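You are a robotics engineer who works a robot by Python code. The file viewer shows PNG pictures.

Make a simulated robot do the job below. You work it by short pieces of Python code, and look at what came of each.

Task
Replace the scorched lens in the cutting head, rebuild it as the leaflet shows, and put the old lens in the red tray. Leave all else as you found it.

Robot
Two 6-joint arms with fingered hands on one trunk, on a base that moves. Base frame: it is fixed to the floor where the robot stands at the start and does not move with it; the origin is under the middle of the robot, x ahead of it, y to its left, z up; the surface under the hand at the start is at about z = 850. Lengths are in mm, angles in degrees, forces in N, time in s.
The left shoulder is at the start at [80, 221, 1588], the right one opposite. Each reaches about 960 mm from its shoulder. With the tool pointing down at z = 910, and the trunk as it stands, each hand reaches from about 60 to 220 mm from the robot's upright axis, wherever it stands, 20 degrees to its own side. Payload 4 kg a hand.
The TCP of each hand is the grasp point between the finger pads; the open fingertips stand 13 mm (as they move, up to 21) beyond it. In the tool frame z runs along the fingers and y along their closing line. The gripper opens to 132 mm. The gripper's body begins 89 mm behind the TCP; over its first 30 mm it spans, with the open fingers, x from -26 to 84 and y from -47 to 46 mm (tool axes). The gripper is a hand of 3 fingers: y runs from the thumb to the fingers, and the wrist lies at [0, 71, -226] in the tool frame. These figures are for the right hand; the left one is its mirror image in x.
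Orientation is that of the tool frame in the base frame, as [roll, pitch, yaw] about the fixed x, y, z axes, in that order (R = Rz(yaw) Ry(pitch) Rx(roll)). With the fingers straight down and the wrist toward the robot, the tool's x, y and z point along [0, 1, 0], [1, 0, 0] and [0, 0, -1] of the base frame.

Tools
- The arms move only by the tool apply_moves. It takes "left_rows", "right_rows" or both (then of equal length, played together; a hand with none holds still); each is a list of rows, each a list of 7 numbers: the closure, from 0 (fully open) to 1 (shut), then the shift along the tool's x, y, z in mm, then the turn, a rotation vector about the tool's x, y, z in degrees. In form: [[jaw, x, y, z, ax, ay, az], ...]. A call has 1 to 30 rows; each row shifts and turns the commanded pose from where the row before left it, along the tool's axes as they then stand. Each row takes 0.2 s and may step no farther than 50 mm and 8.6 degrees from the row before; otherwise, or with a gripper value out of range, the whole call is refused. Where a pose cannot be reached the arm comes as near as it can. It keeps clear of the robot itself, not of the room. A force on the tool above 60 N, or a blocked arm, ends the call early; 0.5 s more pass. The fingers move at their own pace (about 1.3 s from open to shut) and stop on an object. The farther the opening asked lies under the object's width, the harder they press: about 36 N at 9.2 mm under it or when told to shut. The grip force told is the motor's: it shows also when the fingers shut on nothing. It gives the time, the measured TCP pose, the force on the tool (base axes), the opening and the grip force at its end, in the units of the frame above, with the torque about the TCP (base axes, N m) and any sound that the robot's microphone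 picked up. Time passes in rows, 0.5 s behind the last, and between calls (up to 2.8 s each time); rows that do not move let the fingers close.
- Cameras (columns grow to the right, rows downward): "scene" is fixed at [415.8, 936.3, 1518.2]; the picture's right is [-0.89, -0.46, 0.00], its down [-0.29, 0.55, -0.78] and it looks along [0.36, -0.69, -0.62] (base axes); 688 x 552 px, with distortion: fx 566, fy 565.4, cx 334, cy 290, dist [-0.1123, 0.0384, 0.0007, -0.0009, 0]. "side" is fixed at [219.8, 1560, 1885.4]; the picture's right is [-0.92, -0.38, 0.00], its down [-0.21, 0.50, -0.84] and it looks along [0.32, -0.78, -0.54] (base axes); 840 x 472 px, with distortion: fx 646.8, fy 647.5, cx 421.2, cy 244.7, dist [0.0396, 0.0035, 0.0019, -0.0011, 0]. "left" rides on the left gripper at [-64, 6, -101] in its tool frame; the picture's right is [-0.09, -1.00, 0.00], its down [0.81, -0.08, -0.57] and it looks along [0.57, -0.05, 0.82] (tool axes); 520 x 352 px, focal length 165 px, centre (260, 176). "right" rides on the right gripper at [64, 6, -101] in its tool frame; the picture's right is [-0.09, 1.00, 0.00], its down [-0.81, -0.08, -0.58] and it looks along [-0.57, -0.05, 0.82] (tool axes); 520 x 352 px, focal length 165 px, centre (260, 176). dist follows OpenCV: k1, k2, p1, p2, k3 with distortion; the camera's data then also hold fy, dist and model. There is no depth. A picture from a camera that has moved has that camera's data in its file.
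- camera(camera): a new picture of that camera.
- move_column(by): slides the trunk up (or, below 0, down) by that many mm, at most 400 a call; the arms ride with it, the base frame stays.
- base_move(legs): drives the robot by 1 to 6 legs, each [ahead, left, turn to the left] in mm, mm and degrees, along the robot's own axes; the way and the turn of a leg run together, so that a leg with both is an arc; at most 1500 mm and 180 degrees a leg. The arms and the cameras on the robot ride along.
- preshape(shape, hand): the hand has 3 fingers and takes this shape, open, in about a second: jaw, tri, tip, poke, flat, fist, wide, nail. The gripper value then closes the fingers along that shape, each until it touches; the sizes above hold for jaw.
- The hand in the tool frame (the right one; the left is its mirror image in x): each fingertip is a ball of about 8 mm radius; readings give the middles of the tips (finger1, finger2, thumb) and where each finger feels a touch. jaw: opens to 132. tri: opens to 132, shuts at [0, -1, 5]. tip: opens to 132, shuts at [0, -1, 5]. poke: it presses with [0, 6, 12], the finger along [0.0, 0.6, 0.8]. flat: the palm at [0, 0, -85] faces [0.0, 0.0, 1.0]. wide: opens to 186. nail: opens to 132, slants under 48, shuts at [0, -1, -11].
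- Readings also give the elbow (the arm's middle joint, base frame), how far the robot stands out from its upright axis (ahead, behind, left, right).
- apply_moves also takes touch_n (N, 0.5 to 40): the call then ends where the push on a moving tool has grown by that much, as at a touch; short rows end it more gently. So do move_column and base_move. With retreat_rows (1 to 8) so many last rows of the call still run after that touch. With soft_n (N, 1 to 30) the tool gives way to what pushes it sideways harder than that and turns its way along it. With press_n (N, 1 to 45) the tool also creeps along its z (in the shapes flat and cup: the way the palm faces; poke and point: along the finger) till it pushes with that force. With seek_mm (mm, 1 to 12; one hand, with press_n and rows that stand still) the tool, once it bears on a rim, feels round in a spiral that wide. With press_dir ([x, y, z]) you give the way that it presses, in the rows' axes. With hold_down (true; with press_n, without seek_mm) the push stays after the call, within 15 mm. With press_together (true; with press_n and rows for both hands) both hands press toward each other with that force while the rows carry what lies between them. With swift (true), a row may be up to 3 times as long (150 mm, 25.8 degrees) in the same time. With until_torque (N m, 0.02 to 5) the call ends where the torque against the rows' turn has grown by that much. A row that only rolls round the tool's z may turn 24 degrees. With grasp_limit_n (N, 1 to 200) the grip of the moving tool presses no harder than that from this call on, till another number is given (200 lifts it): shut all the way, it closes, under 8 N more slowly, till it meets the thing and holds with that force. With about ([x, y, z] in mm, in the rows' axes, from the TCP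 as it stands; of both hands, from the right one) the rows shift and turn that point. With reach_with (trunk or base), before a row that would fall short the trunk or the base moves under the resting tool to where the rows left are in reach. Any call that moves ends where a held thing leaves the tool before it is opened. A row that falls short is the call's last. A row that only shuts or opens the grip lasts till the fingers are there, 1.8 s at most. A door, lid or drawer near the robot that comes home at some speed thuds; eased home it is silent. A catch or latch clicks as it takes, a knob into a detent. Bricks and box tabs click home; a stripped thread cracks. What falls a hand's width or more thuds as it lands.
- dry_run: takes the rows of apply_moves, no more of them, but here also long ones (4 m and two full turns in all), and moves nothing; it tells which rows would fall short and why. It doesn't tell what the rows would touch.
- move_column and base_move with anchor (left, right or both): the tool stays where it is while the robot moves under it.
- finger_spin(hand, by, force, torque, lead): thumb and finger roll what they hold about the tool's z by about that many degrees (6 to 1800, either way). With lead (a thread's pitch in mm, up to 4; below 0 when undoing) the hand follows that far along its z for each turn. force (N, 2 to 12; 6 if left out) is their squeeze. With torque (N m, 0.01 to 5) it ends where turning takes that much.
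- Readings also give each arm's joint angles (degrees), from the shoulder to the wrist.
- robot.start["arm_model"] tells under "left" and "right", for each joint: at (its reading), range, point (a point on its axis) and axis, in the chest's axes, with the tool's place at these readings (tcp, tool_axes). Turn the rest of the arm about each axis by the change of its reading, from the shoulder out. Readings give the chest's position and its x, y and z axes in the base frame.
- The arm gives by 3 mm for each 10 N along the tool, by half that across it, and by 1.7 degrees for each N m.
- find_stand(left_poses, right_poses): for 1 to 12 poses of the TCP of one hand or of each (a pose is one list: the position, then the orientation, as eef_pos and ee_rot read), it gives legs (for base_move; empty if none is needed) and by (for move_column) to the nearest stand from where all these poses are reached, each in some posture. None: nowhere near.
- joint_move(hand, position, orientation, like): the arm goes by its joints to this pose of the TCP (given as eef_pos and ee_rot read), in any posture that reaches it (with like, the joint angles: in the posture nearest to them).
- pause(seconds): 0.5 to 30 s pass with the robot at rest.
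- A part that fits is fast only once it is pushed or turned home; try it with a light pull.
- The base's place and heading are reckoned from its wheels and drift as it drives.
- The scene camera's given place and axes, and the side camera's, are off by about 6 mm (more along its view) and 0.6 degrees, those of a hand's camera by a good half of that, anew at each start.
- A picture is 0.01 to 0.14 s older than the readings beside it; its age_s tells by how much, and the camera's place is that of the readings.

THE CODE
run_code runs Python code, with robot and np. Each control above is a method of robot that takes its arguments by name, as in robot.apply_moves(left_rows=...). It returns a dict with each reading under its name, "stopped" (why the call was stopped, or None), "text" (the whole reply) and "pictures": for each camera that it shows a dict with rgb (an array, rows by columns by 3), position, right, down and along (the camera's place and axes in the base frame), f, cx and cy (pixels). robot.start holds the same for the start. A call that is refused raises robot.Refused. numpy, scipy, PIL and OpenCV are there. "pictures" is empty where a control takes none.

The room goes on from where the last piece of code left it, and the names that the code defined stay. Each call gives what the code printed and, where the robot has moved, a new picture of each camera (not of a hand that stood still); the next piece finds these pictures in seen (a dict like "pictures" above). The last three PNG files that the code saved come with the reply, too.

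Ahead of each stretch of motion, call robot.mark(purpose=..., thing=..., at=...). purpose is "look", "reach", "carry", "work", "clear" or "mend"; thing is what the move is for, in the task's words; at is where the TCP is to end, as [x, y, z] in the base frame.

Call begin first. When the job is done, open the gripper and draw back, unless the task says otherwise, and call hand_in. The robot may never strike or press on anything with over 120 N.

Request:
begin()

```text
The code runs in /workdir/runs/start0.
time_s: 0.0
left_eef_pos: [443.1, 593.6, 986.5]
left_ee_rot: [-179.9, 0.0, 90.0]
left_wrist_force: [-0.1, 0.0, -0.2]
left_torque: [-0.01, 0.01, 0.0]
left_gripper_width: 132.1
left_grasp_force: 0.1
left_shape: jaw
left_fingertips: [[-11.8, 73.4, 5.1], [11.5, 73.1, 4.8], [-0.5, -75.1, 3.3]]
left_joint angles: [40.9, 32.4, 0.0, 50.9, -27.1, -113.1, -45.0]
left_elbow: [254.0, 374.6, 1290.0]
right_eef_pos: [604.1, -310.5, 985.6]
right_ee_rot: [-179.9, -0.1, 90.0]
right_wrist_force: [0.3, 0.1, -0.3]
right_torque: [0.02, -0.01, 0.03]
right_gripper_width: 132.1
right_grasp_force: 0.0
right_shape: jaw
right_fingertips: [[11.4, 74.0, 5.5], [-11.5, 73.8, 5.5], [-0.3, -75.1, 3.7]]
right_joint angles: [8.8, 41.3, 0.0, 35.1, -6.2, -115.8, -9.5]
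right_elbow: [356.0, -263.1, 1329.7]
trunk travel left (down, up): [-840.0, 0.0]
robot x, y, heading: [-3.3, 1.6, -0.2]
stands out: [736.0, 290.0, 649.0, 356.0]
chest position: [5.2, 2.2, 1587.3]
chest axes: [[1.0, 0.0, -0.0031], [0.0, 1.0, -0.0008], [0.0031, 0.0008, 1.0]]
at 0 s; pictures: scene, right, left, side
```

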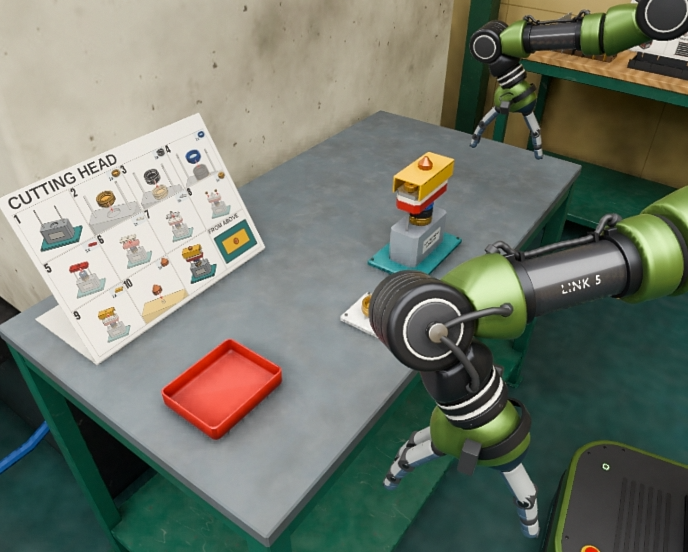

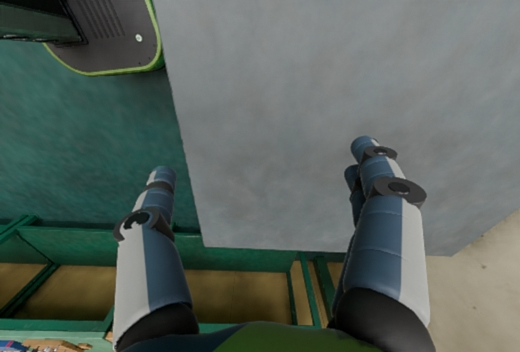

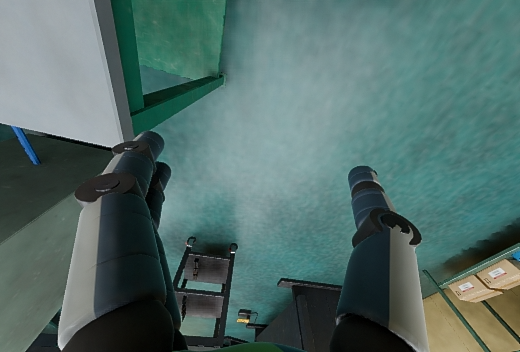

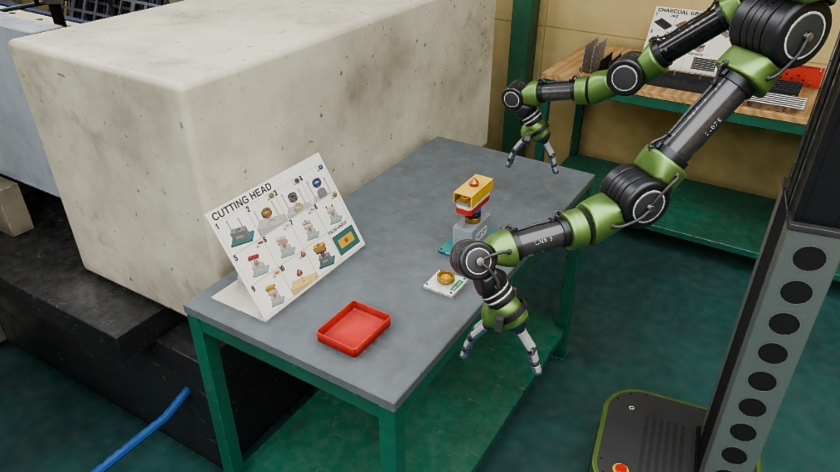

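```python
import cv2, numpy as np
from PIL import Image
print(robot.start.keys())
P=robot.start['pictures']
for k,v in P.items():
    print(k,{a:(b if a!='rgb' else b.shape) for a,b in v.items()})
def crop(img,x0,y0,x1,y1,s,name):
    c=img[y0:y1,x0:x1]
    c=cv2.resize(c,None,fx=s,fy=s,interpolation=cv2.INTER_CUBIC)
    Image.fromarray(c).save(name)
crop(P['scene']['rgb'],0,100,280,380,4,'a.png')
crop(P['scene']['rgb'],330,130,490,350,5,'b.png')
crop(P['side']['rgb'],400,160,520,310,7,'c.png')
print(robot.start['arm_model'])
```

```text
dict_keys(['stopped', 'text', 'time_s', 'left_eef_pos', 'left_ee_rot', 'left_wrist_force', 'left_torque', 'left_gripper_width', 'left_grasp_force', 'left_shape', 'left_fingertips', 'left_joint angles', 'left_elbow', 'right_eef_pos', 'right_ee_rot', 'right_wrist_force', 'right_torque', 'right_gripper_width', 'right_grasp_force', 'right_shape', 'right_fingertips', 'right_joint angles', 'right_elbow', 'trunk travel left (down, up)', 'robot x, y, heading', 'stands out', 'chest position', 'chest axes', 'pictures', 'arm_model'])
scene {'position': array([ 415.8,  936.3, 1518.2]), 'right': array([-0.8877, -0.4603,  0.    ]), 'down': array([-0.287 ,  0.5534, -0.7819]), 'along': array([ 0.3599, -0.6941, -0.6234]), 'f': 566.0, 'cx': 334.0, 'cy': 290.0, 'fy': 565.4, 'dist': array([-0.1123,  0.0384,  0.0007, -0.0009,  0.    ]), 'model': 'radial', 'age_s': 0.09, 'rgb': (552, 688, 3)}
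right {'position': array([ 610.1, -246.3, 1086.6]), 'right': array([ 9.957e-01, -9.310e-02,  2.000e-04]), 'down': array([-0.0762, -0.8138,  0.5761]), 'along': array([-0.0534, -0.5736, -0.8175]), 'f': 164.9, 'cx': 260.0, 'cy': 176.0, 'age_s': 0.02, 'rgb': (352, 520, 3)}
left {'position': array([ 449.6,  530.3, 1086.4]), 'right': array([-9.957e-01, -9.250e-02,  5.000e-04]), 'down': array([-0.0755,  0.8151,  0.5744]), 'along': array([-0.0536,  0.5719, -0.8186]), 'f': 164.9, 'cx': 260.0, 'cy': 176.0, 'age_s': 0.046, 'rgb': (352, 520, 3)}
side {'position': array([ 219.8, 1560. , 1885.4]), 'right': array([-0.923 , -0.3849,  0.    ]), 'down': array([-0.2081,  0.4991, -0.8412]), 'along': array([ 0.3238, -0.7764, -0.5407]), 'f': 646.8, 'cx': 421.2, 'cy': 244.7, 'fy': 647.5, 'dist': array([ 0.0396,  0.0035,  0.0019, -0.0011,  0.    ]), 'model': 'radial', 'age_s': 0.102, 'rgb': (472, 840, 3)}
{'left': {'at': [40.9, 32.42, 0.0, 50.91, -27.14, -113.1, -44.97], 'range': [[-107.0, 107.0], [-66.0, 124.0], [0.0, 0.0], [2.0, 147.0], [-164.0, 164.0], [-115.0, 115.0], [-172.0, 172.0]], 'point': [[74.7, 219.6, 104.2], [75.0, 219.6, 0.5], [120.9, 259.2, -94.2], [252.1, 372.5, -295.0], [331.1, 440.8, -345.1], [505.8, 592.0, -371.4], [461.1, 592.1, -425.3]], 'axis': [[-0.0031, -0.0008, 1.0], [0.6547, -0.7559, 0.0015], [0.0, 0.0, 0.0], [0.6547, -0.7559, 0.0015], [-0.7511, -0.6504, 0.1133], [0.544, -0.707, -0.4519], [0.6387, -0.0004, 0.7694]], 'slides': [False, False, False, False, False, False, False], 'tcp': [436.3, 592.2, -597.4], 'tool_axes': [[-0.0003, 1.0, 0.0007], [1.0, 0.0002, 0.0053], [0.0053, 0.0007, -1.0]]}, 'right': {'at': [8.76, 41.29, 0.0, 35.1, -6.22, -115.84, -9.47], 'range': [[-107.0, 107.0], [-66.0, 124.0], [0.0, 0.0], [2.0, 147.0], [-164.0, 164.0], [-115.0, 115.0], [-172.0, 172.0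]], 'point': [[74.7, -222.1, 103.8], [75.0, -222.0, 0.2], [148.6, -233.3, -84.1], [348.6, -263.8, -255.7], [445.1, -278.6, -318.0], [668.7, -313.0, -372.0], [623.9, -312.9, -425.9]], 'axis': [[0.0031, 0.0008, -1.0], [-0.1522, -0.9883, -0.0012], [0.0, 0.0, 0.0], [-0.1522, -0.9883, -0.0012], [0.9613, -0.1478, -0.2324], [-0.1265, -0.9865, 0.1042], [-0.6392, 0.0007, -0.7691]], 'slides': [False, False, False, False, False, False, False], 'tcp': [599.0, -312.8, -598.0], 'tool_axes': [[0.0, 1.0, 0.001], [1.0, 0.0, 0.0047], [0.0047, 0.001, -1.0]]}}
at 0 s; pictures: a.png, b.png, c.png
```

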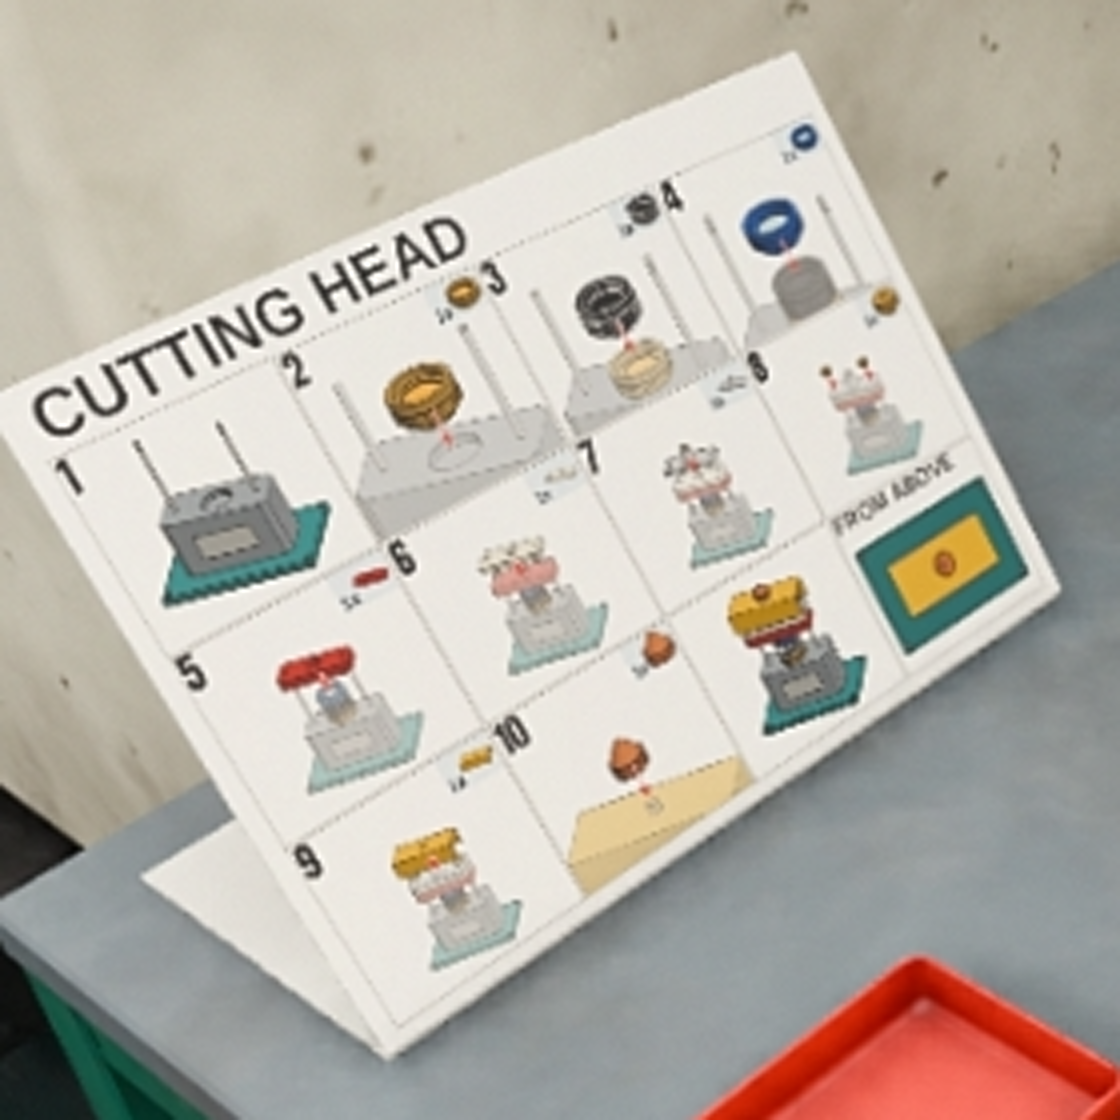

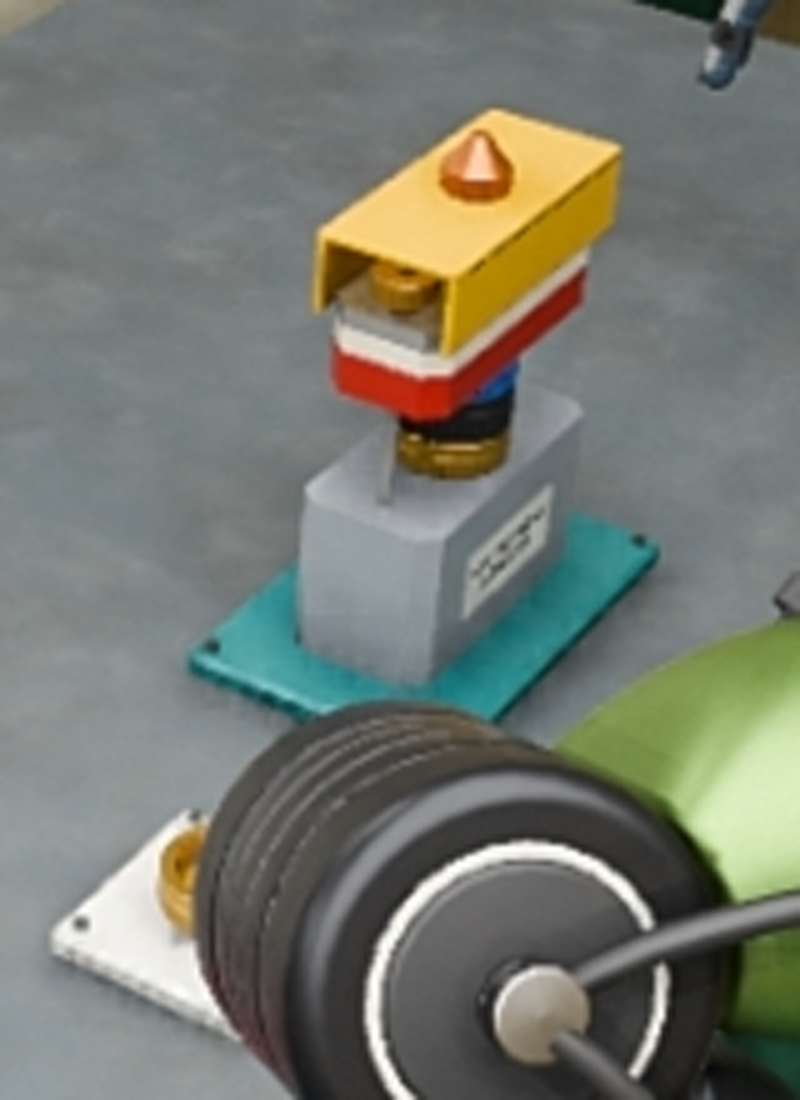

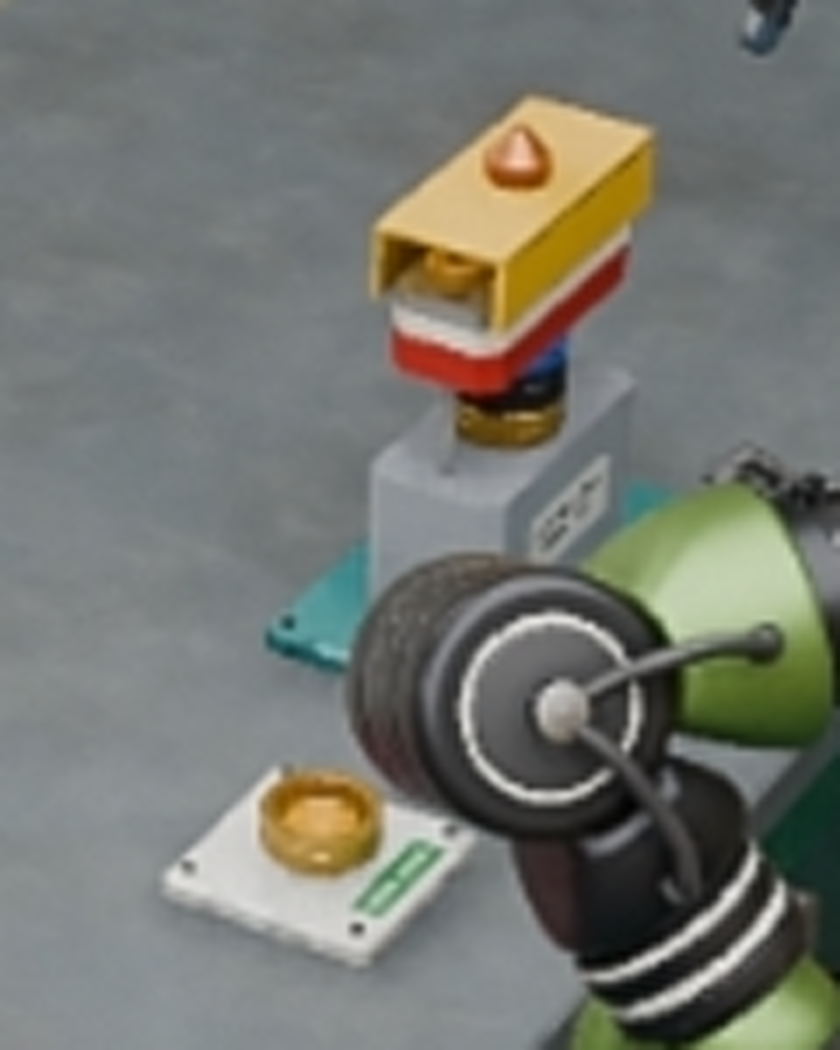

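```python
def avg(cam,n=12):
    ims=[]
    for i in range(n):
        r=robot.camera(camera=cam)
        p=r['pictures'][cam]
        ims.append(p['rgb'].astype(np.float32))
    p=dict(p); p['rgb']=np.clip(np.mean(ims,0),0,255).round().astype(np.uint8)
    p['std']=np.std(ims,0).mean()
    return p
S0=avg('scene'); D0=avg('side')
print(S0['std'],D0['std'])
def crop(img,x0,y0,x1,y1,s,name=None,sharp=0):
    c=img[y0:y1,x0:x1]
    c=cv2.resize(c,None,fx=s,fy=s,interpolation=cv2.INTER_LANCZOS4)
    if sharp:
        b=cv2.GaussianBlur(c,(0,0),s*0.8); c=cv2.addWeighted(c,1+sharp,b,-sharp,0)
    if name: Image.fromarray(c).save(name)
    return c
# rectify leaflet
src=np.float32([[-6,199],[198,113],[265,248],[97,364]])
dst=np.float32([[0,0],[1500,0],[1500,1050],[0,1050]])
H=cv2.getPerspectiveTransform(src,dst)
w=cv2.warpPerspective(S0['rgb'],H,(1500,1050),flags=cv2.INTER_LANCZOS4)
Image.fromarray(w).save('a.png')
crop(S0['rgb'],360,140,470,290,8,'b.png')
crop(D0['rgb'],410,165,510,305,8,'c.png')
```

```text
0.7853095 0.71581405
at 0 s; pictures: a.png, b.png, c.png
```

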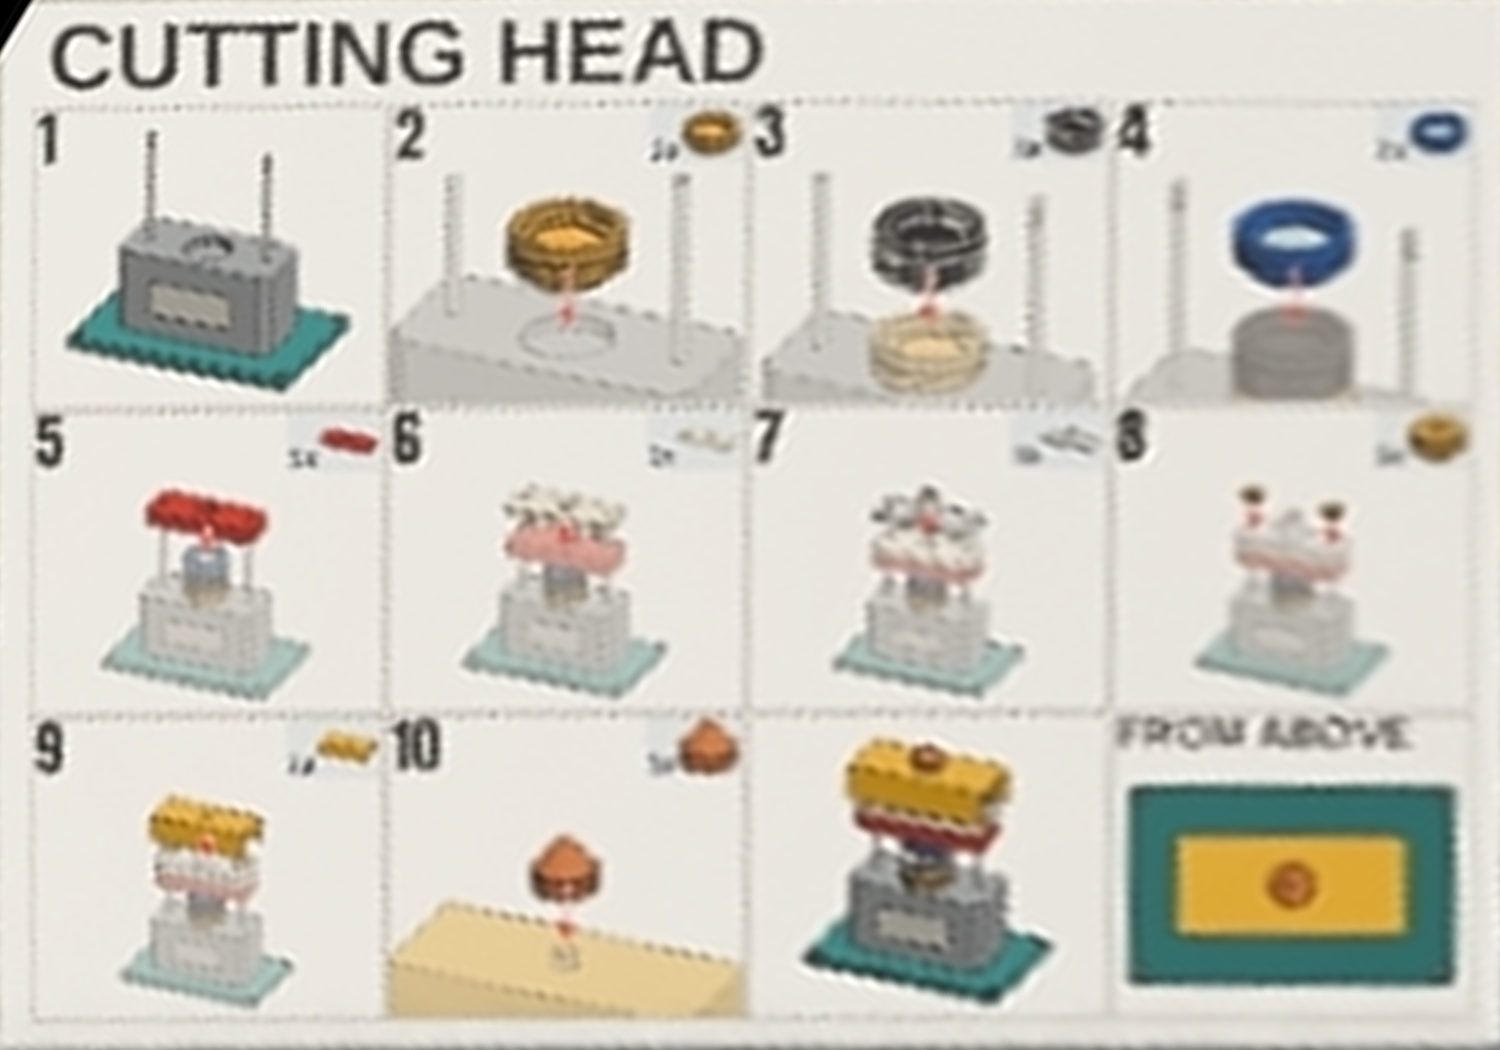

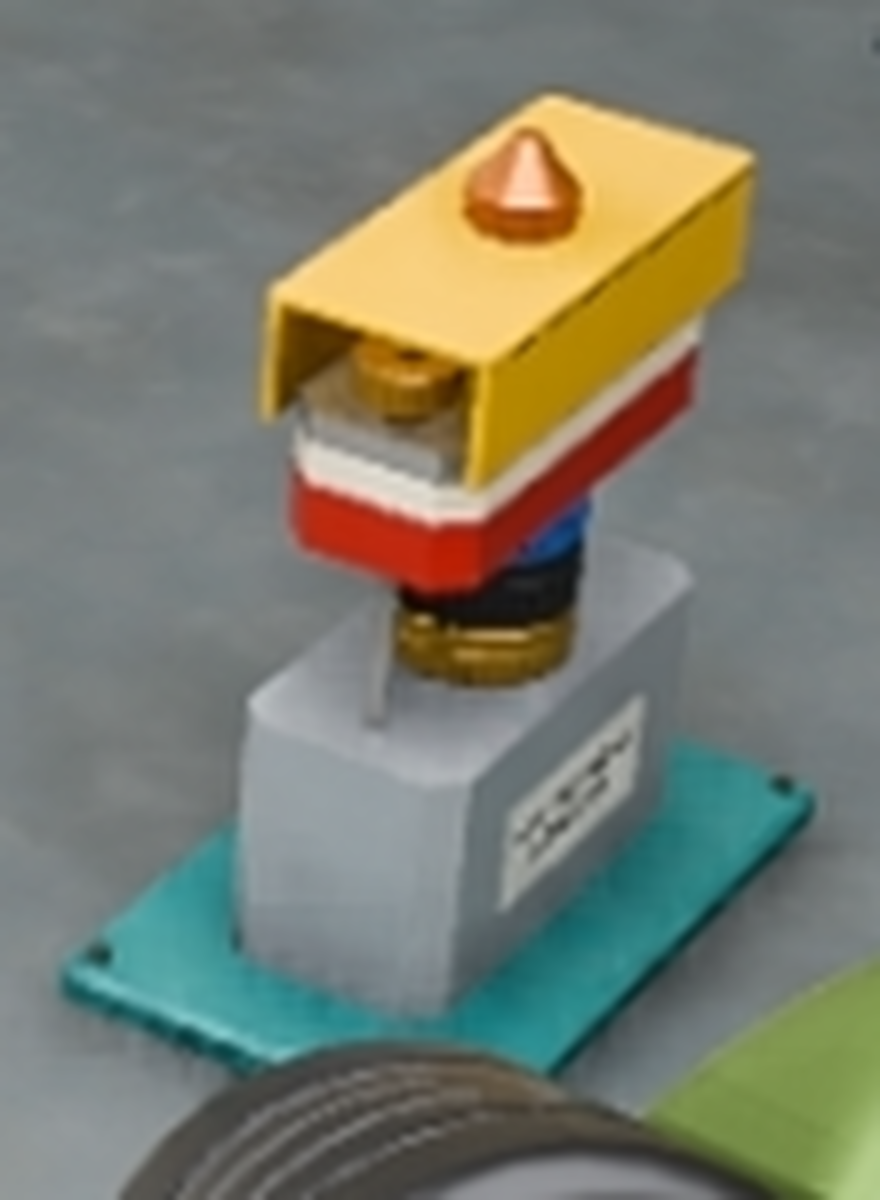

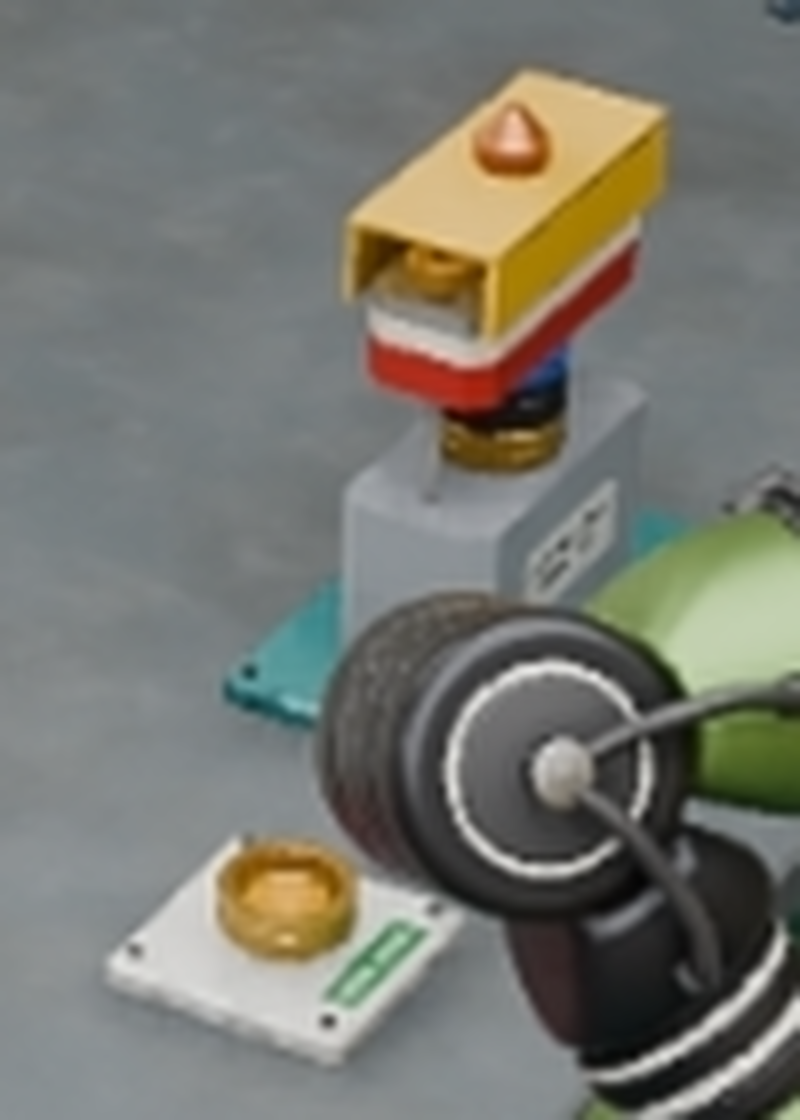

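```python
from scipy.spatial.transform import Rotation as Rot
from scipy.optimize import least_squares
def Kd(p):
    K=np.array([[p['f'],0,p['cx']],[0,p.get('fy',p['f']),p['cy']],[0,0,1.]])
    return K,np.array(p.get('dist',np.zeros(5)),float)
def Rc(p):
    R=np.array([p['right'],p['down'],p['along']],float)
    U,s,V=np.linalg.svd(R); return U@V
def ray(p,u,v):
    K,d=Kd(p)
    n=cv2.undistortPoints(np.array([[[u,v]]],float),K,d)[0,0]
    r=Rc(p).T@np.array([n[0],n[1],1]); return np.array(p['position'],float),r/np.linalg.norm(r)
def proj(p,X):
    K,d=Kd(p); X=np.atleast_2d(np.array(X,float))
    Y=(X-p['position'])@Rc(p).T
    return cv2.projectPoints(Y,np.zeros(3),np.zeros(3),K,d)[0][:,0]
def onz(p,u,v,z):
    o,r=ray(p,u,v); return o+r*(z-o[2])/r[2]
def tri(obs):
    A=np.zeros((3,3));b=np.zeros(3);rs=[]
    for p,u,v in obs:
        o,r=ray(p,u,v); M=np.eye(3)-np.outer(r,r); A+=M;b+=M@o; rs.append((o,M))
    X=np.linalg.solve(A,b)
    return X,[round(float(np.linalg.norm(M@(X-o))),1) for o,M in rs]
np.set_printoptions(precision=1,suppress=True,linewidth=160)
def cs(x,y): return (360+(x+.5)/8-.5,140+(y+.5)/8-.5)
def cd(x,y): return (410+(x+.5)/8-.5,165+(y+.5)/8-.5)
pts={'cov far-left(+x,-y)':((552,93),(528,68)),'cov (-x,-y)':((757,155),(670,108)),'cov(-x,+y)':((485,366),(493,262)),'cov(+x,+y)':((270,293),(347,222)),
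'noz tip':((527,134),(514,106)),'cov bot(-x,+y)':((478,490),(490,340)),'cov bot(+x,+y)':((265,420),(347,300)),'rod':((374,722),(430,500)),'screw':((98,953),(248,672))}
for k,(a,b) in pts.items():
    print(k,*tri([(S0,*cs(*a)),(D0,*cd(*b))]))
print('table corners')
for a,b in [((268,541),(393,405)),((380,111),(438,136)),((581,166),(594,175))]:
    print(*tri([(S0,*a),(D0,*b)]))
```

```text
cov far-left(+x,-y) [ 713.3  -24.7 1064.3] [0.3, 0.3]
cov (-x,-y) [ 658.1  -12.2 1065.7] [0.8, 0.8]
cov(-x,+y) [ 639.2  238.2 1134. ] [0.4, 0.4]
cov(+x,+y) [ 732.5  105.4 1064.4] [1.8, 1.8]
noz tip [ 687.8   71.7 1099.4] [0.0, 0.0]
cov bot(-x,+y) [ 476.8  747.4 1407.1] [0.9, 0.9]
cov bot(+x,+y) [758.5  31.9 991.3] [1.2, 1.2]
rod [752.9 -53.2 860.5] [0.0, 0.0]
screw [796.3  26.6 819.6] [0.5, 0.5]
table corners
[655.1 664.5 832.7] [4.1, 4.1]
[1060.4 -618.2  883.2] [3.0, 3.0]
[ 453.9 -609.4  841.3] [3.2, 3.2]
at 0 s; pictures: none, as the robot has not moved
```

```python
for z in (850,):
    print('table corners')
    for a,b in [((268,541),(393,405)),((380,111),(438,136)),((581,166),(594,175)),((0,327),(184,304))]:
        print(onz(S0,*a,z),onz(D0,*b,z))
print('teal')
for z in (856,858):
  for q in [(62,975),(815,800),(98,953),(783,785)]:
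    print(onz(S0,*cs(*q),z))
  for q in [(224,688),(248,672)]:
    print(onz(D0,*cd(*q),z))
print('block bottom')
for q in [(238,950),(430,1020),(660,815)]: print(onz(S0,*cs(*q),857))
print('lens plate')
for q in [(108,962),(335,1050),(465,910),(240,835),(287,915)]: print(onz(D0,*cd(*q),857))
print('tray')
for a,b in [((163,393),(317,331)),((229,340),(353,300)),((283,372),(391,317)),((215,431),(354,349))]: print(onz(S0,*a,875),onz(D0,*b,875))
print('leaflet')
for a,b in [((97,364),(265,321)),((265,248),(365,243)),((35,319),(211,299))]: print(onz(S0,*a,850),onz(D0,*b,850))
for z in (1030,1040,1050,1060):
    c=[onz(S0,*cs(*pts[k][0]),z) for k in list(pts)[:4]]
    d=[onz(D0,*cd(*pts[k][1]),z) for k in list(pts)[:4]]
    print(z,np.array(c)[:,:2].ravel(),np.mean(c,0),np.mean(d,0))
```

```text
table corners
[644.9 671.1 850. ] [652.3 678.9 850. ]
[1095.  -694.4  850. ] [1087.3 -695.1  850. ]
[ 455.1 -596.7  850. ] [ 449.9 -584.8  850. ]
[1288.8  565.6  850. ] [1295.4  568.3  850. ]
teal
[781.1  86.6 856. ]
[636.5 -79.3 856. ]
[777.1  73.7 856. ]
[646.4 -82.3 856. ]
[780.3  92.7 856. ]
[776.1  79.4 856. ]
[780.   89.1 858. ]
[635.9 -76.2 858. ]
[776.   76.3 858. ]
[645.7 -79.2 858. ]
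[779.2  95.5 858. ]
[775.   82.3 858. ]
block bottom
[745.7  57.4 857. ]
[691.7  63.  857. ]
[670.7 -51.4 857. ]
lens plate
[754.5 264.8 857. ]
[667.4 281.  857. ]
[653.9 190.5 857. ]
[740.6 178.5 857. ]
[708.7 216.6 857. ]
tray
[900.6 558.2 875. ] [908.  556.1 875. ]
[879.8 417.1 875. ] [885.  416.2 875. ]
[763.4 437.1 875. ] [767.  440.9 875. ]
[789.1 578.2 875. ] [796.9 578.8 875. ]
leaflet
[1059.3  547.3  850. ] [1064.1  547.3  850. ]
[994.8 133.4 850. ] [997.5 128.9 850. ]
[1247.9  519.3  850. ] [1245.   524.9  850. ]
1030 [735.5 -97.5 678.2 -87.8 699.2  49.1 756.4  38.8] [ 717.3  -24.4 1030. ] [ 715.6  -17.  1030. ]
1040 [729.  -76.4 672.8 -66.8 693.4  67.2 749.4  57.2] [ 711.1   -4.7 1040. ] [ 709.8    1.5 1040. ]
1050 [722.4 -55.2 667.4 -45.9 687.6  85.4 742.4  75.6] [ 705.   15. 1050.] [ 704.    19.9 1050. ]
1060 [715.9 -34.  662.  -24.9 681.8 103.6 735.5  94. ] [ 698.8   34.7 1060. ] [ 698.2   38.4 1060. ]
at 0 s; pictures: none, as the robot has not moved
```

```python
C=np.array([708.7,3.7]); ang=np.radians(-8.8)
bv=np.array([np.cos(ang),np.sin(ang),0]); av=np.array([-np.sin(ang),np.cos(ang),0])
def H2W(b,a,z): return np.array([C[0],C[1],0])+b*bv+a*av+np.array([0,0,z])
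def onplane(p,u,v,n,d):
    o,r=ray(p,u,v); t=(d-n@(o-H2W(0,0,0)))/(n@r); X=o+t*r; Y=X-H2W(0,0,0); return np.array([Y@bv,Y@av,X[2]])
print('cover end face a=67.5')
for q in [(270,293),(485,366),(478,490),(265,420)]: print(onplane(S0,*cs(*q),av,67.5))
print('b=0 plane')
for n,q in dict(noztip=(527,134),rodfoot=(374,722),nuttop=(408,350),nozbase=(522,212)).items(): print(n,onplane(S0,*cs(*q),bv,0))
print('red etc on a=57')
for q in [(300,490),(415,525),(415,590),(300,550),(305,440),(430,478),(305,415),(435,455)]: print(q,onplane(S0,*cs(*q),av,57))
print('block a=60')
for q in [(262,730),(420,790),(420,1018),(245,950)]: print(q,onplane(S0,*cs(*q),av,60))

AM=robot.start['arm_model']
def fk_chest(hand,q):
    m=AM[hand]; T=np.eye(4); pts=[]
    for i in range(7):
        ax=np.array(m['axis'][i],float); pt=np.array(m['point'][i],float)
        pts.append(T[:3,:3]@pt+T[:3,3])
        if np.linalg.norm(ax)<.5: continue
        R=Rot.from_rotvec(ax/np.linalg.norm(ax)*np.radians(q[i]-m['at'][i])).as_matrix()
        A=np.eye(4);A[:3,:3]=R;A[:3,3]=pt-R@pt; T=T@A
    Rt=np.array(m['tool_axes'],float).T; U,s,V=np.linalg.svd(Rt); Rt=U@V
    return T[:3,:3]@np.array(m['tcp'])+T[:3,3],T[:3,:3]@Rt,pts
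def ik(hand,pos,R,chest=(5,2,1587),head=0,q0=None,n=25,seed=0):
    Rz=Rot.from_euler('z',head,degrees=True).as_matrix()
    p=Rz.T@(np.array(pos,float)-chest); Rr=Rz.T@R
    rg=np.array(AM[hand]['range'],float); idx=[0,1,3,4,5,6]
    lo,hi=rg[idx,0],rg[idx,1]; rs=np.random.RandomState(seed); sols=[]
    def full(x): q=np.zeros(7); q[idx]=x; return q
    def f(x):
        a,b,_=fk_chest(hand,full(x)); return np.r_[a-p,200*Rot.from_matrix(b@Rr.T).as_rotvec()]
    for k in range(n if q0 is None else 1):
        x0=lo+(hi-lo)*rs.rand(6) if q0 is None else np.clip(np.array(q0,float)[idx],lo+.01,hi-.01)
        s=least_squares(f,x0,bounds=(lo,hi),max_nfev=60)
        if np.linalg.norm(s.fun)<1 and not any(np.abs(full(s.x)-t).max()<2 for t in sols): sols.append(full(s.x))
    return sols
def down(yaw): return Rot.from_euler('xyz',[180,0,yaw],degrees=True).as_matrix()
import time;t=time.time()
for hand in ('right','left'):
  for yaw in (81.2,-98.8,171.2,-8.8):
    print(hand,yaw,ik(hand,[708,4,1050],down(yaw),chest=(5,2,1450),n=10))
print(time.time()-t)
```

```text
cover end face a=67.5
[  27.3   67.5 1044.9]
[ -28.3   67.5 1044.1]
[ -29.7   67.5 1013.3]
[  26.3   67.5 1012.7]
b=0 plane
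noztip [   0.     1.  1066.9]
rodfoot [  0.   50.7 931.7]
nuttop [  -0.    50.4 1031.9]
nozbase [  -0.    -0.5 1046.5]
red etc on a=57
(300, 490) [ 21.6  57.  991. ]
(415, 525) [ -9.3  57.  992.3]
(415, 590) [-10.9  57.  975.4]
(300, 550) [ 20.4  57.  975.2]
(305, 440) [  21.3   57.  1004.4]
(430, 478) [ -12.    57.  1005.6]
(305, 415) [  21.8   57.  1010.9]
(435, 455) [ -12.7   57.  1011.8]
block a=60
(262, 730) [ 25.4  60.  924.5]
(420, 790) [-18.8  60.  924.4]
(420, 1018) [-25.1  60.  859.6]
(245, 950) [ 25.6  60.  858.8]
right 81.2 []
right -98.8 [array([-22.8,  40.3,   0. ,  70.4, 159.7,  76.2,  30.3]), array([ -22.8,   40.3,    0. ,   70.3,  -20.3,  -76.2, -149.7])]
right 171.2 []
right -8.8 [array([-14. ,  46. ,   0. ,  59.8,  36.4, -88.3, 117.5]), array([ -14. ,   46. ,    0. ,   59.8, -143.6,   88.4,  -62.4])]
left 81.2 []
left -98.8 [array([ -20.4,   38.6,    0. ,   73.4,   -7.7,  -72.9, -168.8])]
left 171.2 [array([-13. ,  50.3,   0. ,  51.6,  40.3, -96.5, 101.1]), array([ -13. ,   50.3,    0. ,   51.6, -139.7,   96.5,  -79. ])]
left -8.8 [array([-25. ,  57.5,   0. ,  37.7, 140.5, 104.5,  99.1]), array([ -25. ,   57.4,    0. ,   37.8,  -39.5, -104.5,  -80.9])]
13.170026063919067
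at 0 s; pictures: none, as the robot has not moved
```

```python
def rodr(a,t):
    K=np.array([[0,-a[2],a[1]],[a[2],0,-a[0]],[-a[1],a[0],0]]); return np.eye(3)+np.sin(t)*K+(1-np.cos(t))*K@K
_M={}
for h in AM:
    m=AM[h]; idx=[0,1,3,4,5,6]
    Rt=np.array(m['tool_axes'],float).T; U,s,V=np.linalg.svd(Rt)
    _M[h]=dict(ax=[np.array(m['axis'][i])/np.linalg.norm(m['axis'][i]) for i in idx],pt=[np.array(m['point'][i]) for i in idx],at=np.array(m['at'])[idx],Rt=U@V,tcp=np.array(m['tcp']),rg=np.array(m['range'])[idx])
def fk6(h,x):
    m=_M[h];R=np.eye(3);t=np.zeros(3);A=[];Pt=[]
    for i in range(6):
        A.append(R@m['ax'][i]);Pt.append(R@m['pt'][i]+t)
        r=rodr(m['ax'][i],np.radians(x[i]-m['at'][i])); t=t+R@(m['pt'][i]-r@m['pt'][i]); R=R@r
    return R@m['tcp']+t,R@m['Rt'],np.array(A),np.array(Pt)
def ik6(h,pos,R,chest,x0):
    p=np.array(pos,float)-chest; x=np.array(x0,float)
    for it in range(60):
        a,b,A,Pt=fk6(h,x); e=np.r_[p-a,200*Rot.from_matrix(R@b.T).as_rotvec()]
        if np.linalg.norm(e)<.05: break
        J=np.vstack([np.cross(A,a-Pt).T,200*A.T])
        d=np.degrees(np.linalg.solve(J.T@J+25*np.eye(6),J.T@e)); x+=d*min(1,15/np.abs(d).max())
    return x,np.linalg.norm(e)
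xr=[-22.8,40.3,70.3,-20.3,-76.2,-149.7]; xl=[-20.4,38.6,73.4,-7.7,-72.9,-168.8]
tests=[('right',H2W(0,0,1130),-98.8),('right',H2W(0,0,1050),-98.8),('right',H2W(0,50,1030),-98.8),('right',H2W(0,-50,1030),-98.8),('right',H2W(0,0,985),-98.8),
('right',H2W(0,-200,870),-105),('right',H2W(-90,-150,860),-105),('right',H2W(-90,-210,860),-110),('right',H2W(0,-200,1080),-105),
('left',H2W(0,0,940),-98.8),('left',H2W(0,0,1060),-98.8),('left',[708,217,868],-70),('left',[825,490,870],-50),('left',H2W(100,150,865),-75)]
for bx,hh in [(0,300),(80,200),(100,180),(120,150)]:
    print(bx,hh)
    for h,p,yw in tests:
        x,e=ik6(h,p,down(yw),np.array([5+bx,2,1587-hh]),xr if h=='right' else xl); print('  ',h,np.array(p),yw,x,round(e,1))
```

```text
0 300
   right [ 708.7    3.7 1130. ] -98.8 [ -22.8   59.8   76.7  -20.  -100.5 -158.6] 0.0
   right [ 708.7    3.7 1050. ] -98.8 [ -22.8   51.8   77.8  -19.7  -94.  -156.2] 0.0
   right [ 716.3   53.1 1030. ] -98.8 [ -26.6   54.2   68.9  -21.8  -89.  -151. ] 0.0
   right [ 701.1  -45.7 1030. ] -98.8 [ -18.6   46.6   84.5  -17.2  -94.4 -159.7] 0.0
   right [708.7   3.7 985. ] -98.8 [ -22.8   46.3   76.4  -19.7  -87.5 -153.9] 0.0
   right [ 678.1 -193.9  870. ] -105 [  -4.8   27.8   89.   -12.8  -79.  -162.1] 0.0
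   right [ 596.8 -130.8  860. ] -105 [ -13.5   17.3  103.7  -17.9  -85.  -155.8] 0.0
   right [ 587.6 -190.1  860. ] -110 [  -7.    15.   107.   -17.   -85.6 -157.4] 0.0
   right [ 678.1 -193.9 1080. ] -105 [  -4.8   45.9   97.1  -13.  -104.6 -167.9] 0.0
   left [708.7   3.7 940. ] -98.8 [ -20.4   41.7   77.1   -7.4  -79.6 -169.7] 0.0
   left [ 708.7    3.7 1060. ] -98.8 [ -20.3   51.4   80.7   -7.3  -92.8 -171.4] 0.0
   left [708 217 868] -70 [  -3.    32.3   81.   -14.9  -76.3 -158.4] 0.0
   left [825 490 870] -50 [  17.9   72.3    5.5  -19.1  -41.3 -148.6] 30.9
   left [830.5 136.6 865. ] -75 [  -8.6   62.7   23.4  -19.5  -50.4 -148.7] 0.0
80 200
   right [ 708.7    3.7 1130. ] -98.8 [ -26.1   40.8   96.6  -22.1 -102.1 -156.7] 0.0
   right [ 708.7    3.7 1050. ] -98.8 [ -26.1   33.5   94.1  -21.6  -93.  -153.1] 0.0
   right [ 716.3   53.1 1030. ] -98.8 [ -30.3   36.1   85.5  -23.9  -88.9 -147.6] 0.0
   right [ 701.1  -45.7 1030. ] -98.8 [ -21.4   28.4   99.2  -18.9  -91.8 -156.5] 0.0
   right [708.7   3.7 985. ] -98.8 [ -26.1   28.9   89.9  -21.6  -84.9 -149.8] 0.0
   right [ 678.1 -193.9  870. ] -105 [  -5.6   11.7   95.7  -13.9  -70.1 -159.1] 0.0
   right [ 596.8 -130.8  860. ] -105 [ -16.3    1.3  107.   -20.3  -73.8 -149.2] 0.0
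   right [ 587.6 -190.1  860. ] -110 [  -8.5   -1.5  110.1  -18.7  -73.3 -151.9] 0.0
   right [ 678.1 -193.9 1080. ] -105 [  -5.6   26.5  113.1  -13.4 -101.3 -166.6] 0.0
   left [708.7   3.7 940. ] -98.8 [ -23.4   24.9   88.5   -9.6  -74.7 -166. ] 0.0
   left [ 708.7    3.7 1060. ] -98.8 [ -23.4   32.9   97.2   -9.3  -91.1 -168.8] 0.0
   left [708 217 868] -70 [  -3.5   16.3   89.   -15.9  -68.7 -155.7] 0.0
   left [825 490 870] -50 [  20.1   51.6   29.5  -18.3  -44.4 -151.2] 0.0
   left [830.5 136.6 865. ] -75 [  -9.8   39.5   51.3  -19.1  -55.2 -149.3] 0.0
100 180
   right [ 708.7    3.7 1130. ] -98.8 [ -27.1   36.7  100.4  -22.6 -102.1 -156. ] 0.0
   right [ 708.7    3.7 1050. ] -98.8 [ -27.1   29.6   97.2  -22.1  -92.5 -152. ] 0.0
   right [ 716.3   53.1 1030. ] -98.8 [ -31.3   32.3   88.6  -24.4  -88.6 -146.5] 0.0
   right [ 701.1  -45.7 1030. ] -98.8 [ -22.3   24.4  102.1  -19.4  -90.9 -155.5] 0.0
   right [708.7   3.7 985. ] -98.8 [ -27.1   25.2   92.4  -22.2  -84.1 -148.6] 0.0
   right [ 678.1 -193.9  870. ] -105 [  -5.9    8.2   97.   -14.3  -67.9 -158.3] 0.0
   right [ 596.8 -130.8  860. ] -105 [ -17.1   -2.2  107.4  -21.1  -71.3 -147.2] 0.0
   right [ 587.6 -190.1  860. ] -110 [  -9.    -5.1  110.5  -19.3  -70.4 -150.3] 0.0
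   right [ 678.1 -193.9 1080. ] -105 [  -5.9   22.1  116.3  -13.5 -100.1 -166.1] 0.0
   left [708.7   3.7 940. ] -98.8 [ -24.4   21.3   90.7  -10.3  -73.4 -164.9] 0.0
   left [ 708.7    3.7 1060. ] -98.8 [ -24.3   28.8  100.4   -9.8  -90.4 -168. ] 0.0
   left [708 217 868] -70 [  -3.6   12.8   90.6  -16.2  -66.8 -154.9] 0.0
   left [825 490 870] -50 [  20.7   46.    36.8  -17.2  -45.9 -152.8] 0.0
   left [830.5 136.6 865. ] -75 [ -10.1   35.4   55.2  -19.4  -55.  -148.8] 0.0
120 150
   right [ 708.7    3.7 1130. ] -98.8 [ -28.1   31.7  103.5  -23.1 -100.6 -154.6] 0.0
   right [ 708.7    3.7 1050. ] -98.8 [ -28.1   25.    99.2  -22.7  -90.5 -150.2] 0.0
   right [ 716.3   53.1 1030. ] -98.8 [ -32.5   28.    90.5  -25.1  -86.8 -144.6] 0.0
   right [ 701.1  -45.7 1030. ] -98.8 [ -23.2   19.7  103.7  -19.9  -88.4 -153.8] 0.0
   right [708.7   3.7 985. ] -98.8 [ -28.1   21.    93.6  -22.9  -81.7 -146.5] 0.0
   right [ 678.1 -193.9  870. ] -105 [  -6.1    4.6   96.3  -15.   -63.9 -156.8] 0.0
   right [ 596.8 -130.8  860. ] -105 [ -18.1   -5.6  106.   -22.4  -67.1 -144.3] 0.0
   right [ 587.6 -190.1  860. ] -110 [  -9.5   -8.6  108.9  -20.3  -65.8 -147.9] 0.0
   right [ 678.1 -193.9 1080. ] -105 [  -6.2   16.6  118.5  -13.5  -97.1 -165.2] 0.0
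   left [708.7   3.7 940. ] -98.8 [ -25.3   17.4   91.2  -11.1  -70.3 -163.3] 0.0
   left [ 708.7    3.7 1060. ] -98.8 [ -25.3   24.1  102.5  -10.4  -88.  -166.8] 0.0
   left [708 217 868] -70 [  -3.8    9.3   90.2  -16.8  -63.1 -153.5] 0.0
   left [825 490 870] -50 [  21.3   42.2   38.7  -17.3  -43.9 -152.9] 0.0
   left [830.5 136.6 865. ] -75 [ -10.5   31.9   56.1  -20.2  -52.7 -147.3] 0.0
at 0 s; pictures: none, as the robot has not moved
```

```python
ST=dict(robot.start)
def upd(r):
    global ST
    ST.update({k:v for k,v in r.items() if k!='pictures'}); return r
def pose(h): return np.array(ST[h+'_eef_pos'],float),Rot.from_euler('xyz',ST[h+'_ee_rot'],degrees=True).as_matrix()
def to_rows(p0,R0,poses,jaws):
    rows=[]
    for (p,R),j in zip(poses,jaws):
        rows.append([float(j)]+list(map(float,R0.T@(p-p0)))+list(map(float,np.degrees(Rot.from_matrix(R0.T@R).as_rotvec())))); p0,R0=p,R
    return rows
def prof(n,ramp=0.3):
    t=(np.arange(n)+.5)/n; v=np.minimum(1,np.minimum(t,1-t)/ramp); v=np.sin(v*np.pi/2); s=np.cumsum(v); return s/s[-1]
def q6(h): return np.array(ST[h+'_joint angles'])[[0,1,3,4,5,6]]
chest=np.array(ST['chest position'])
off=np.array([-100,0,180])
tR=H2W(0,-110,1110)+off; tL=np.array([480,330,1000])+off
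xR,e=ik6('right',tR,down(-98.8),chest,xr); print(xR,e)
xL,e=ik6('left',tL,down(-55),chest,[20,0,110,-15,-80,-155]); print(xL,e)
plan={}
n=28
for h,xt in (('right',xR),('left',xL)):
    x0=q6(h); ps=[]
    p0,R0=pose(h); a0,b0,_,_=fk6(h,x0)
    for s in prof(n,0.15):
        a,b,_,Pt=fk6(h,x0+(xt-x0)*s)
        dp=(p0-(a0+chest))*(1-s); dR=Rot.from_rotvec(Rot.from_matrix(R0@b0.T).as_rotvec()*(1-s)).as_matrix()
        ps.append((a+chest+dp,dR@b))
    plan[h]=to_rows(p0,R0,ps,[0]*n)
    for p,R in ps[::3]: print(h,p,Rot.from_matrix(R).as_euler('xyz',degrees=True))
    A=np.array(plan[h]); print(np.linalg.norm(A[:,1:4],axis=1).max(),np.linalg.norm(A[:,4:],axis=1).max())
print(robot.dry_run(left_rows=plan['left'],right_rows=plan['right'])['text'])
```

```text
[ -15.9   28.3  112.   -15.9 -102.6 -164.2] 2.946565980964906e-05
[  15.6  -11.1  141.4  -12.3  -92.1 -165.4] 0.000154366851177584
right [ 607.1 -307.7  987.2] [179.5  -0.7  91.1]
right [ 638.9 -272.  1010.4] [172.1  -6.3 105.7]
right [ 665.1 -224.5 1047.4] [162.3  -9.  126.6]
right [ 674.3 -180.5 1088.1] [154.6  -7.1 148.3]
right [ 669.2 -144.  1128.6] [150.7  -2.  169.8]
right [ 654.4 -117.7 1166.8] [ 151.6    3.8 -169.1]
right [ 635.1 -102.6 1202.3] [ 157.1    8.  -147.9]
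right [ 615.7  -97.8 1236.4] [ 165.7    8.4 -126.9]
right [ 599.1 -101.1 1271. ] [ 175.3    4.  -107.6]
right [ 591.9 -105.  1290. ] [180.    0.  -98.8]
22.439293839853008 7.365891028711849
left [445.1 591.2 986.7] [179.7   0.3  89.1]
left [466.7 559.9 992.1] [174.1   3.6  76.9]
left [ 484.   516.7 1005.1] [167.4   5.1  59.8]
left [ 488.9  473.4 1023.1] [162.3   4.   42.1]
left [ 482.6  432.9 1044.8] [159.8   1.2  24.1]
left [ 467.   397.7 1069.1] [160.2  -2.1   6.1]
left [ 445.   369.4 1096. ] [163.6  -4.5 -11.9]
left [ 419.5  348.5 1126.1] [169.3  -4.9 -29.8]
left [ 393.3  334.8 1160.3] [176.3  -2.5 -46.8]
left [ 380.  330. 1180.] [-180.   -0.  -55.]
16.331980919236567 6.119559915661197
every row is in reach
left fingertips at the last pose, as now bent (base frame): [[310.0, 297.0, 1176.0], [324.0, 277.0, 1176.0], [439.0, 372.0, 1177.0]]
right fingertips at the last pose, as now bent (base frame): [[516.0, -106.0, 1286.0], [519.0, -83.0, 1286.0], [665.0, -117.0, 1287.0]]
at 0 s; pictures: scene, side
```

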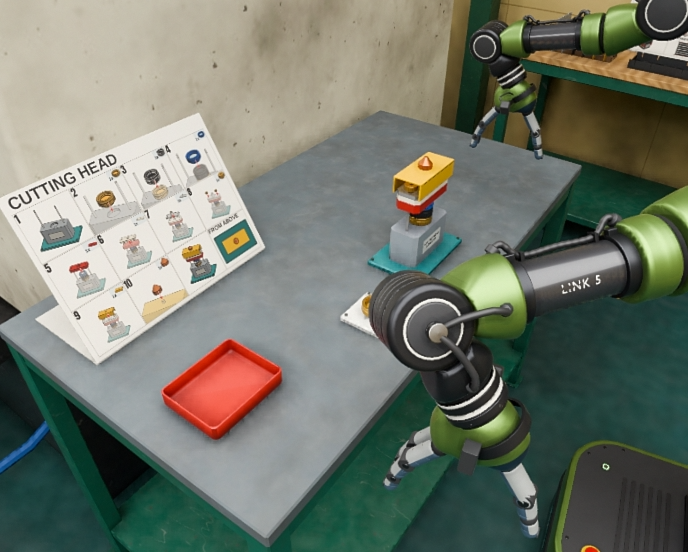

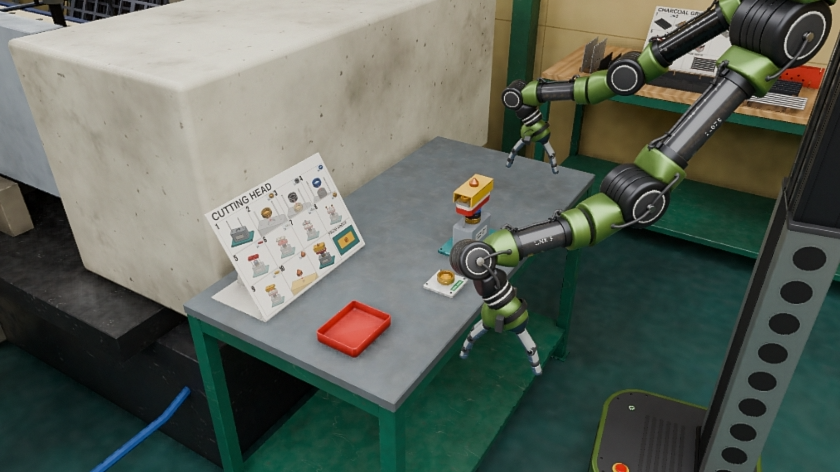

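```python
def show(r,h=None):
    upd(r)
    for hh in ([h] if h else ['left','right']):
        print(hh,'pos',r[hh+'_eef_pos'],'rot',r[hh+'_ee_rot'],'F',r[hh+'_wrist_force'],'T',r[hh+'_torque'],'w',r[hh+'_gripper_width'],'g',r[hh+'_grasp_force'],'tips',r[hh+'_fingertips'])
    print('t',r['time_s'],'stopped',r['stopped'],'|',r['text'].strip().split('\n')[-1][:400])
    return r
robot.mark(purpose='reach',thing='nozzle of the cutting head',at=list(map(float,H2W(0,-110,1110))))
r=show(robot.apply_moves(left_rows=plan['left'],right_rows=plan['right']))
PA=r['pictures']
r=robot.base_move(legs=[[100,0,0]]); show(r)
PB=avg('right',4)
r=robot.move_column(by=-180); upd(r); print(r['text'])
PC=avg('right',6)
```

```text
left pos [378.4, 329.0, 1181.1] rot [180.0, -0.1, -54.7] F [-0.4, 0.3, -0.4] T [0.02, 0.0, -0.01] w 132.1 g 0.0 tips [[-11.8, 73.4, 5.1], [11.5, 73.1, 4.8], [-0.5, -75.1, 3.3]]
right pos [590.1, -106.1, 1291.5] rot [180.0, 0.0, -98.5] F [0.1, 0.2, -0.9] T [-0.01, 0.01, 0.05] w 132.1 g 0.1 tips [[11.4, 74.0, 5.5], [-11.5, 73.8, 5.5], [-0.3, -75.1, 3.7]]
t 7.0 stopped None | chest axes: [[1.0, 0.0, -0.002], [0.0, 1.0, -0.0005], [0.002, 0.0005, 1.0]]
left pos [477.9, 330.1, 1182.3] rot [-179.9, -0.2, -54.7] F [-1.6, -0.1, -0.6] T [-0.01, 0.0, -0.02] w 132.1 g 0.1 tips [[-11.8, 73.4, 5.1], [11.5, 73.1, 4.8], [-0.5, -75.1, 3.3]]
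right pos [689.1, -105.7, 1291.2] rot [-179.9, 0.0, -98.5] F [-0.9, -0.3, 0.0] T [0.01, 0.0, 0.01] w 132.1 g 0.1 tips [[11.4, 74.0, 5.5], [-11.5, 73.8, 5.5], [-0.3, -75.1, 3.7]]
t 9.1 stopped None | chest axes: [[1.0, 0.0004, -0.0005], [-0.0004, 1.0, -0.0004], [0.0005, 0.0004, 1.0]]
time_s: 11.7
left_eef_pos: [479.2, 330.3, 1002.0]
left_ee_rot: [180.0, -0.1, -54.7]
left_wrist_force: [0.1, -0.1, 0.4]
left_torque: [0.0, 0.01, 0.02]
left_gripper_width: 132.1
left_grasp_force: 0.1
left_shape: jaw
left_fingertips: [[-11.8, 73.4, 5.1], [11.5, 73.1, 4.8], [-0.5, -75.1, 3.3]]
left_joint angles: [16.0, -11.4, 0.0, 142.4, -12.2, -92.4, -165.5]
left_elbow: [144.4, 210.2, 1033.1]
right_eef_pos: [691.6, -105.3, 1111.9]
right_ee_rot: [180.0, 0.0, -98.5]
right_wrist_force: [-0.4, -0.3, 0.7]
right_torque: [-0.02, 0.0, 0.01]
right_gripper_width: 132.1
right_grasp_force: 0.0
right_shape: jaw
right_fingertips: [[11.4, 74.0, 5.5], [-11.5, 73.8, 5.5], [-0.3, -75.1, 3.7]]
right_joint angles: [-16.0, 28.3, 0.0, 113.0, -16.0, -103.4, -164.5]
right_elbow: [384.0, -158.1, 1095.2]
trunk travel left (down, up): [-660.0, 180.0]
robot x, y, heading: [96.7, 4.9, 0.1]
stands out: [677.0, 290.0, 405.0, 309.0]
chest position: [105.5, 1.6, 1407.9]
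chest axes: [[1.0, 0.0004, -0.0024], [-0.0004, 1.0, -0.0006], [0.0024, 0.0006, 1.0]]
at 12 s; pictures: scene, right, left, side
```

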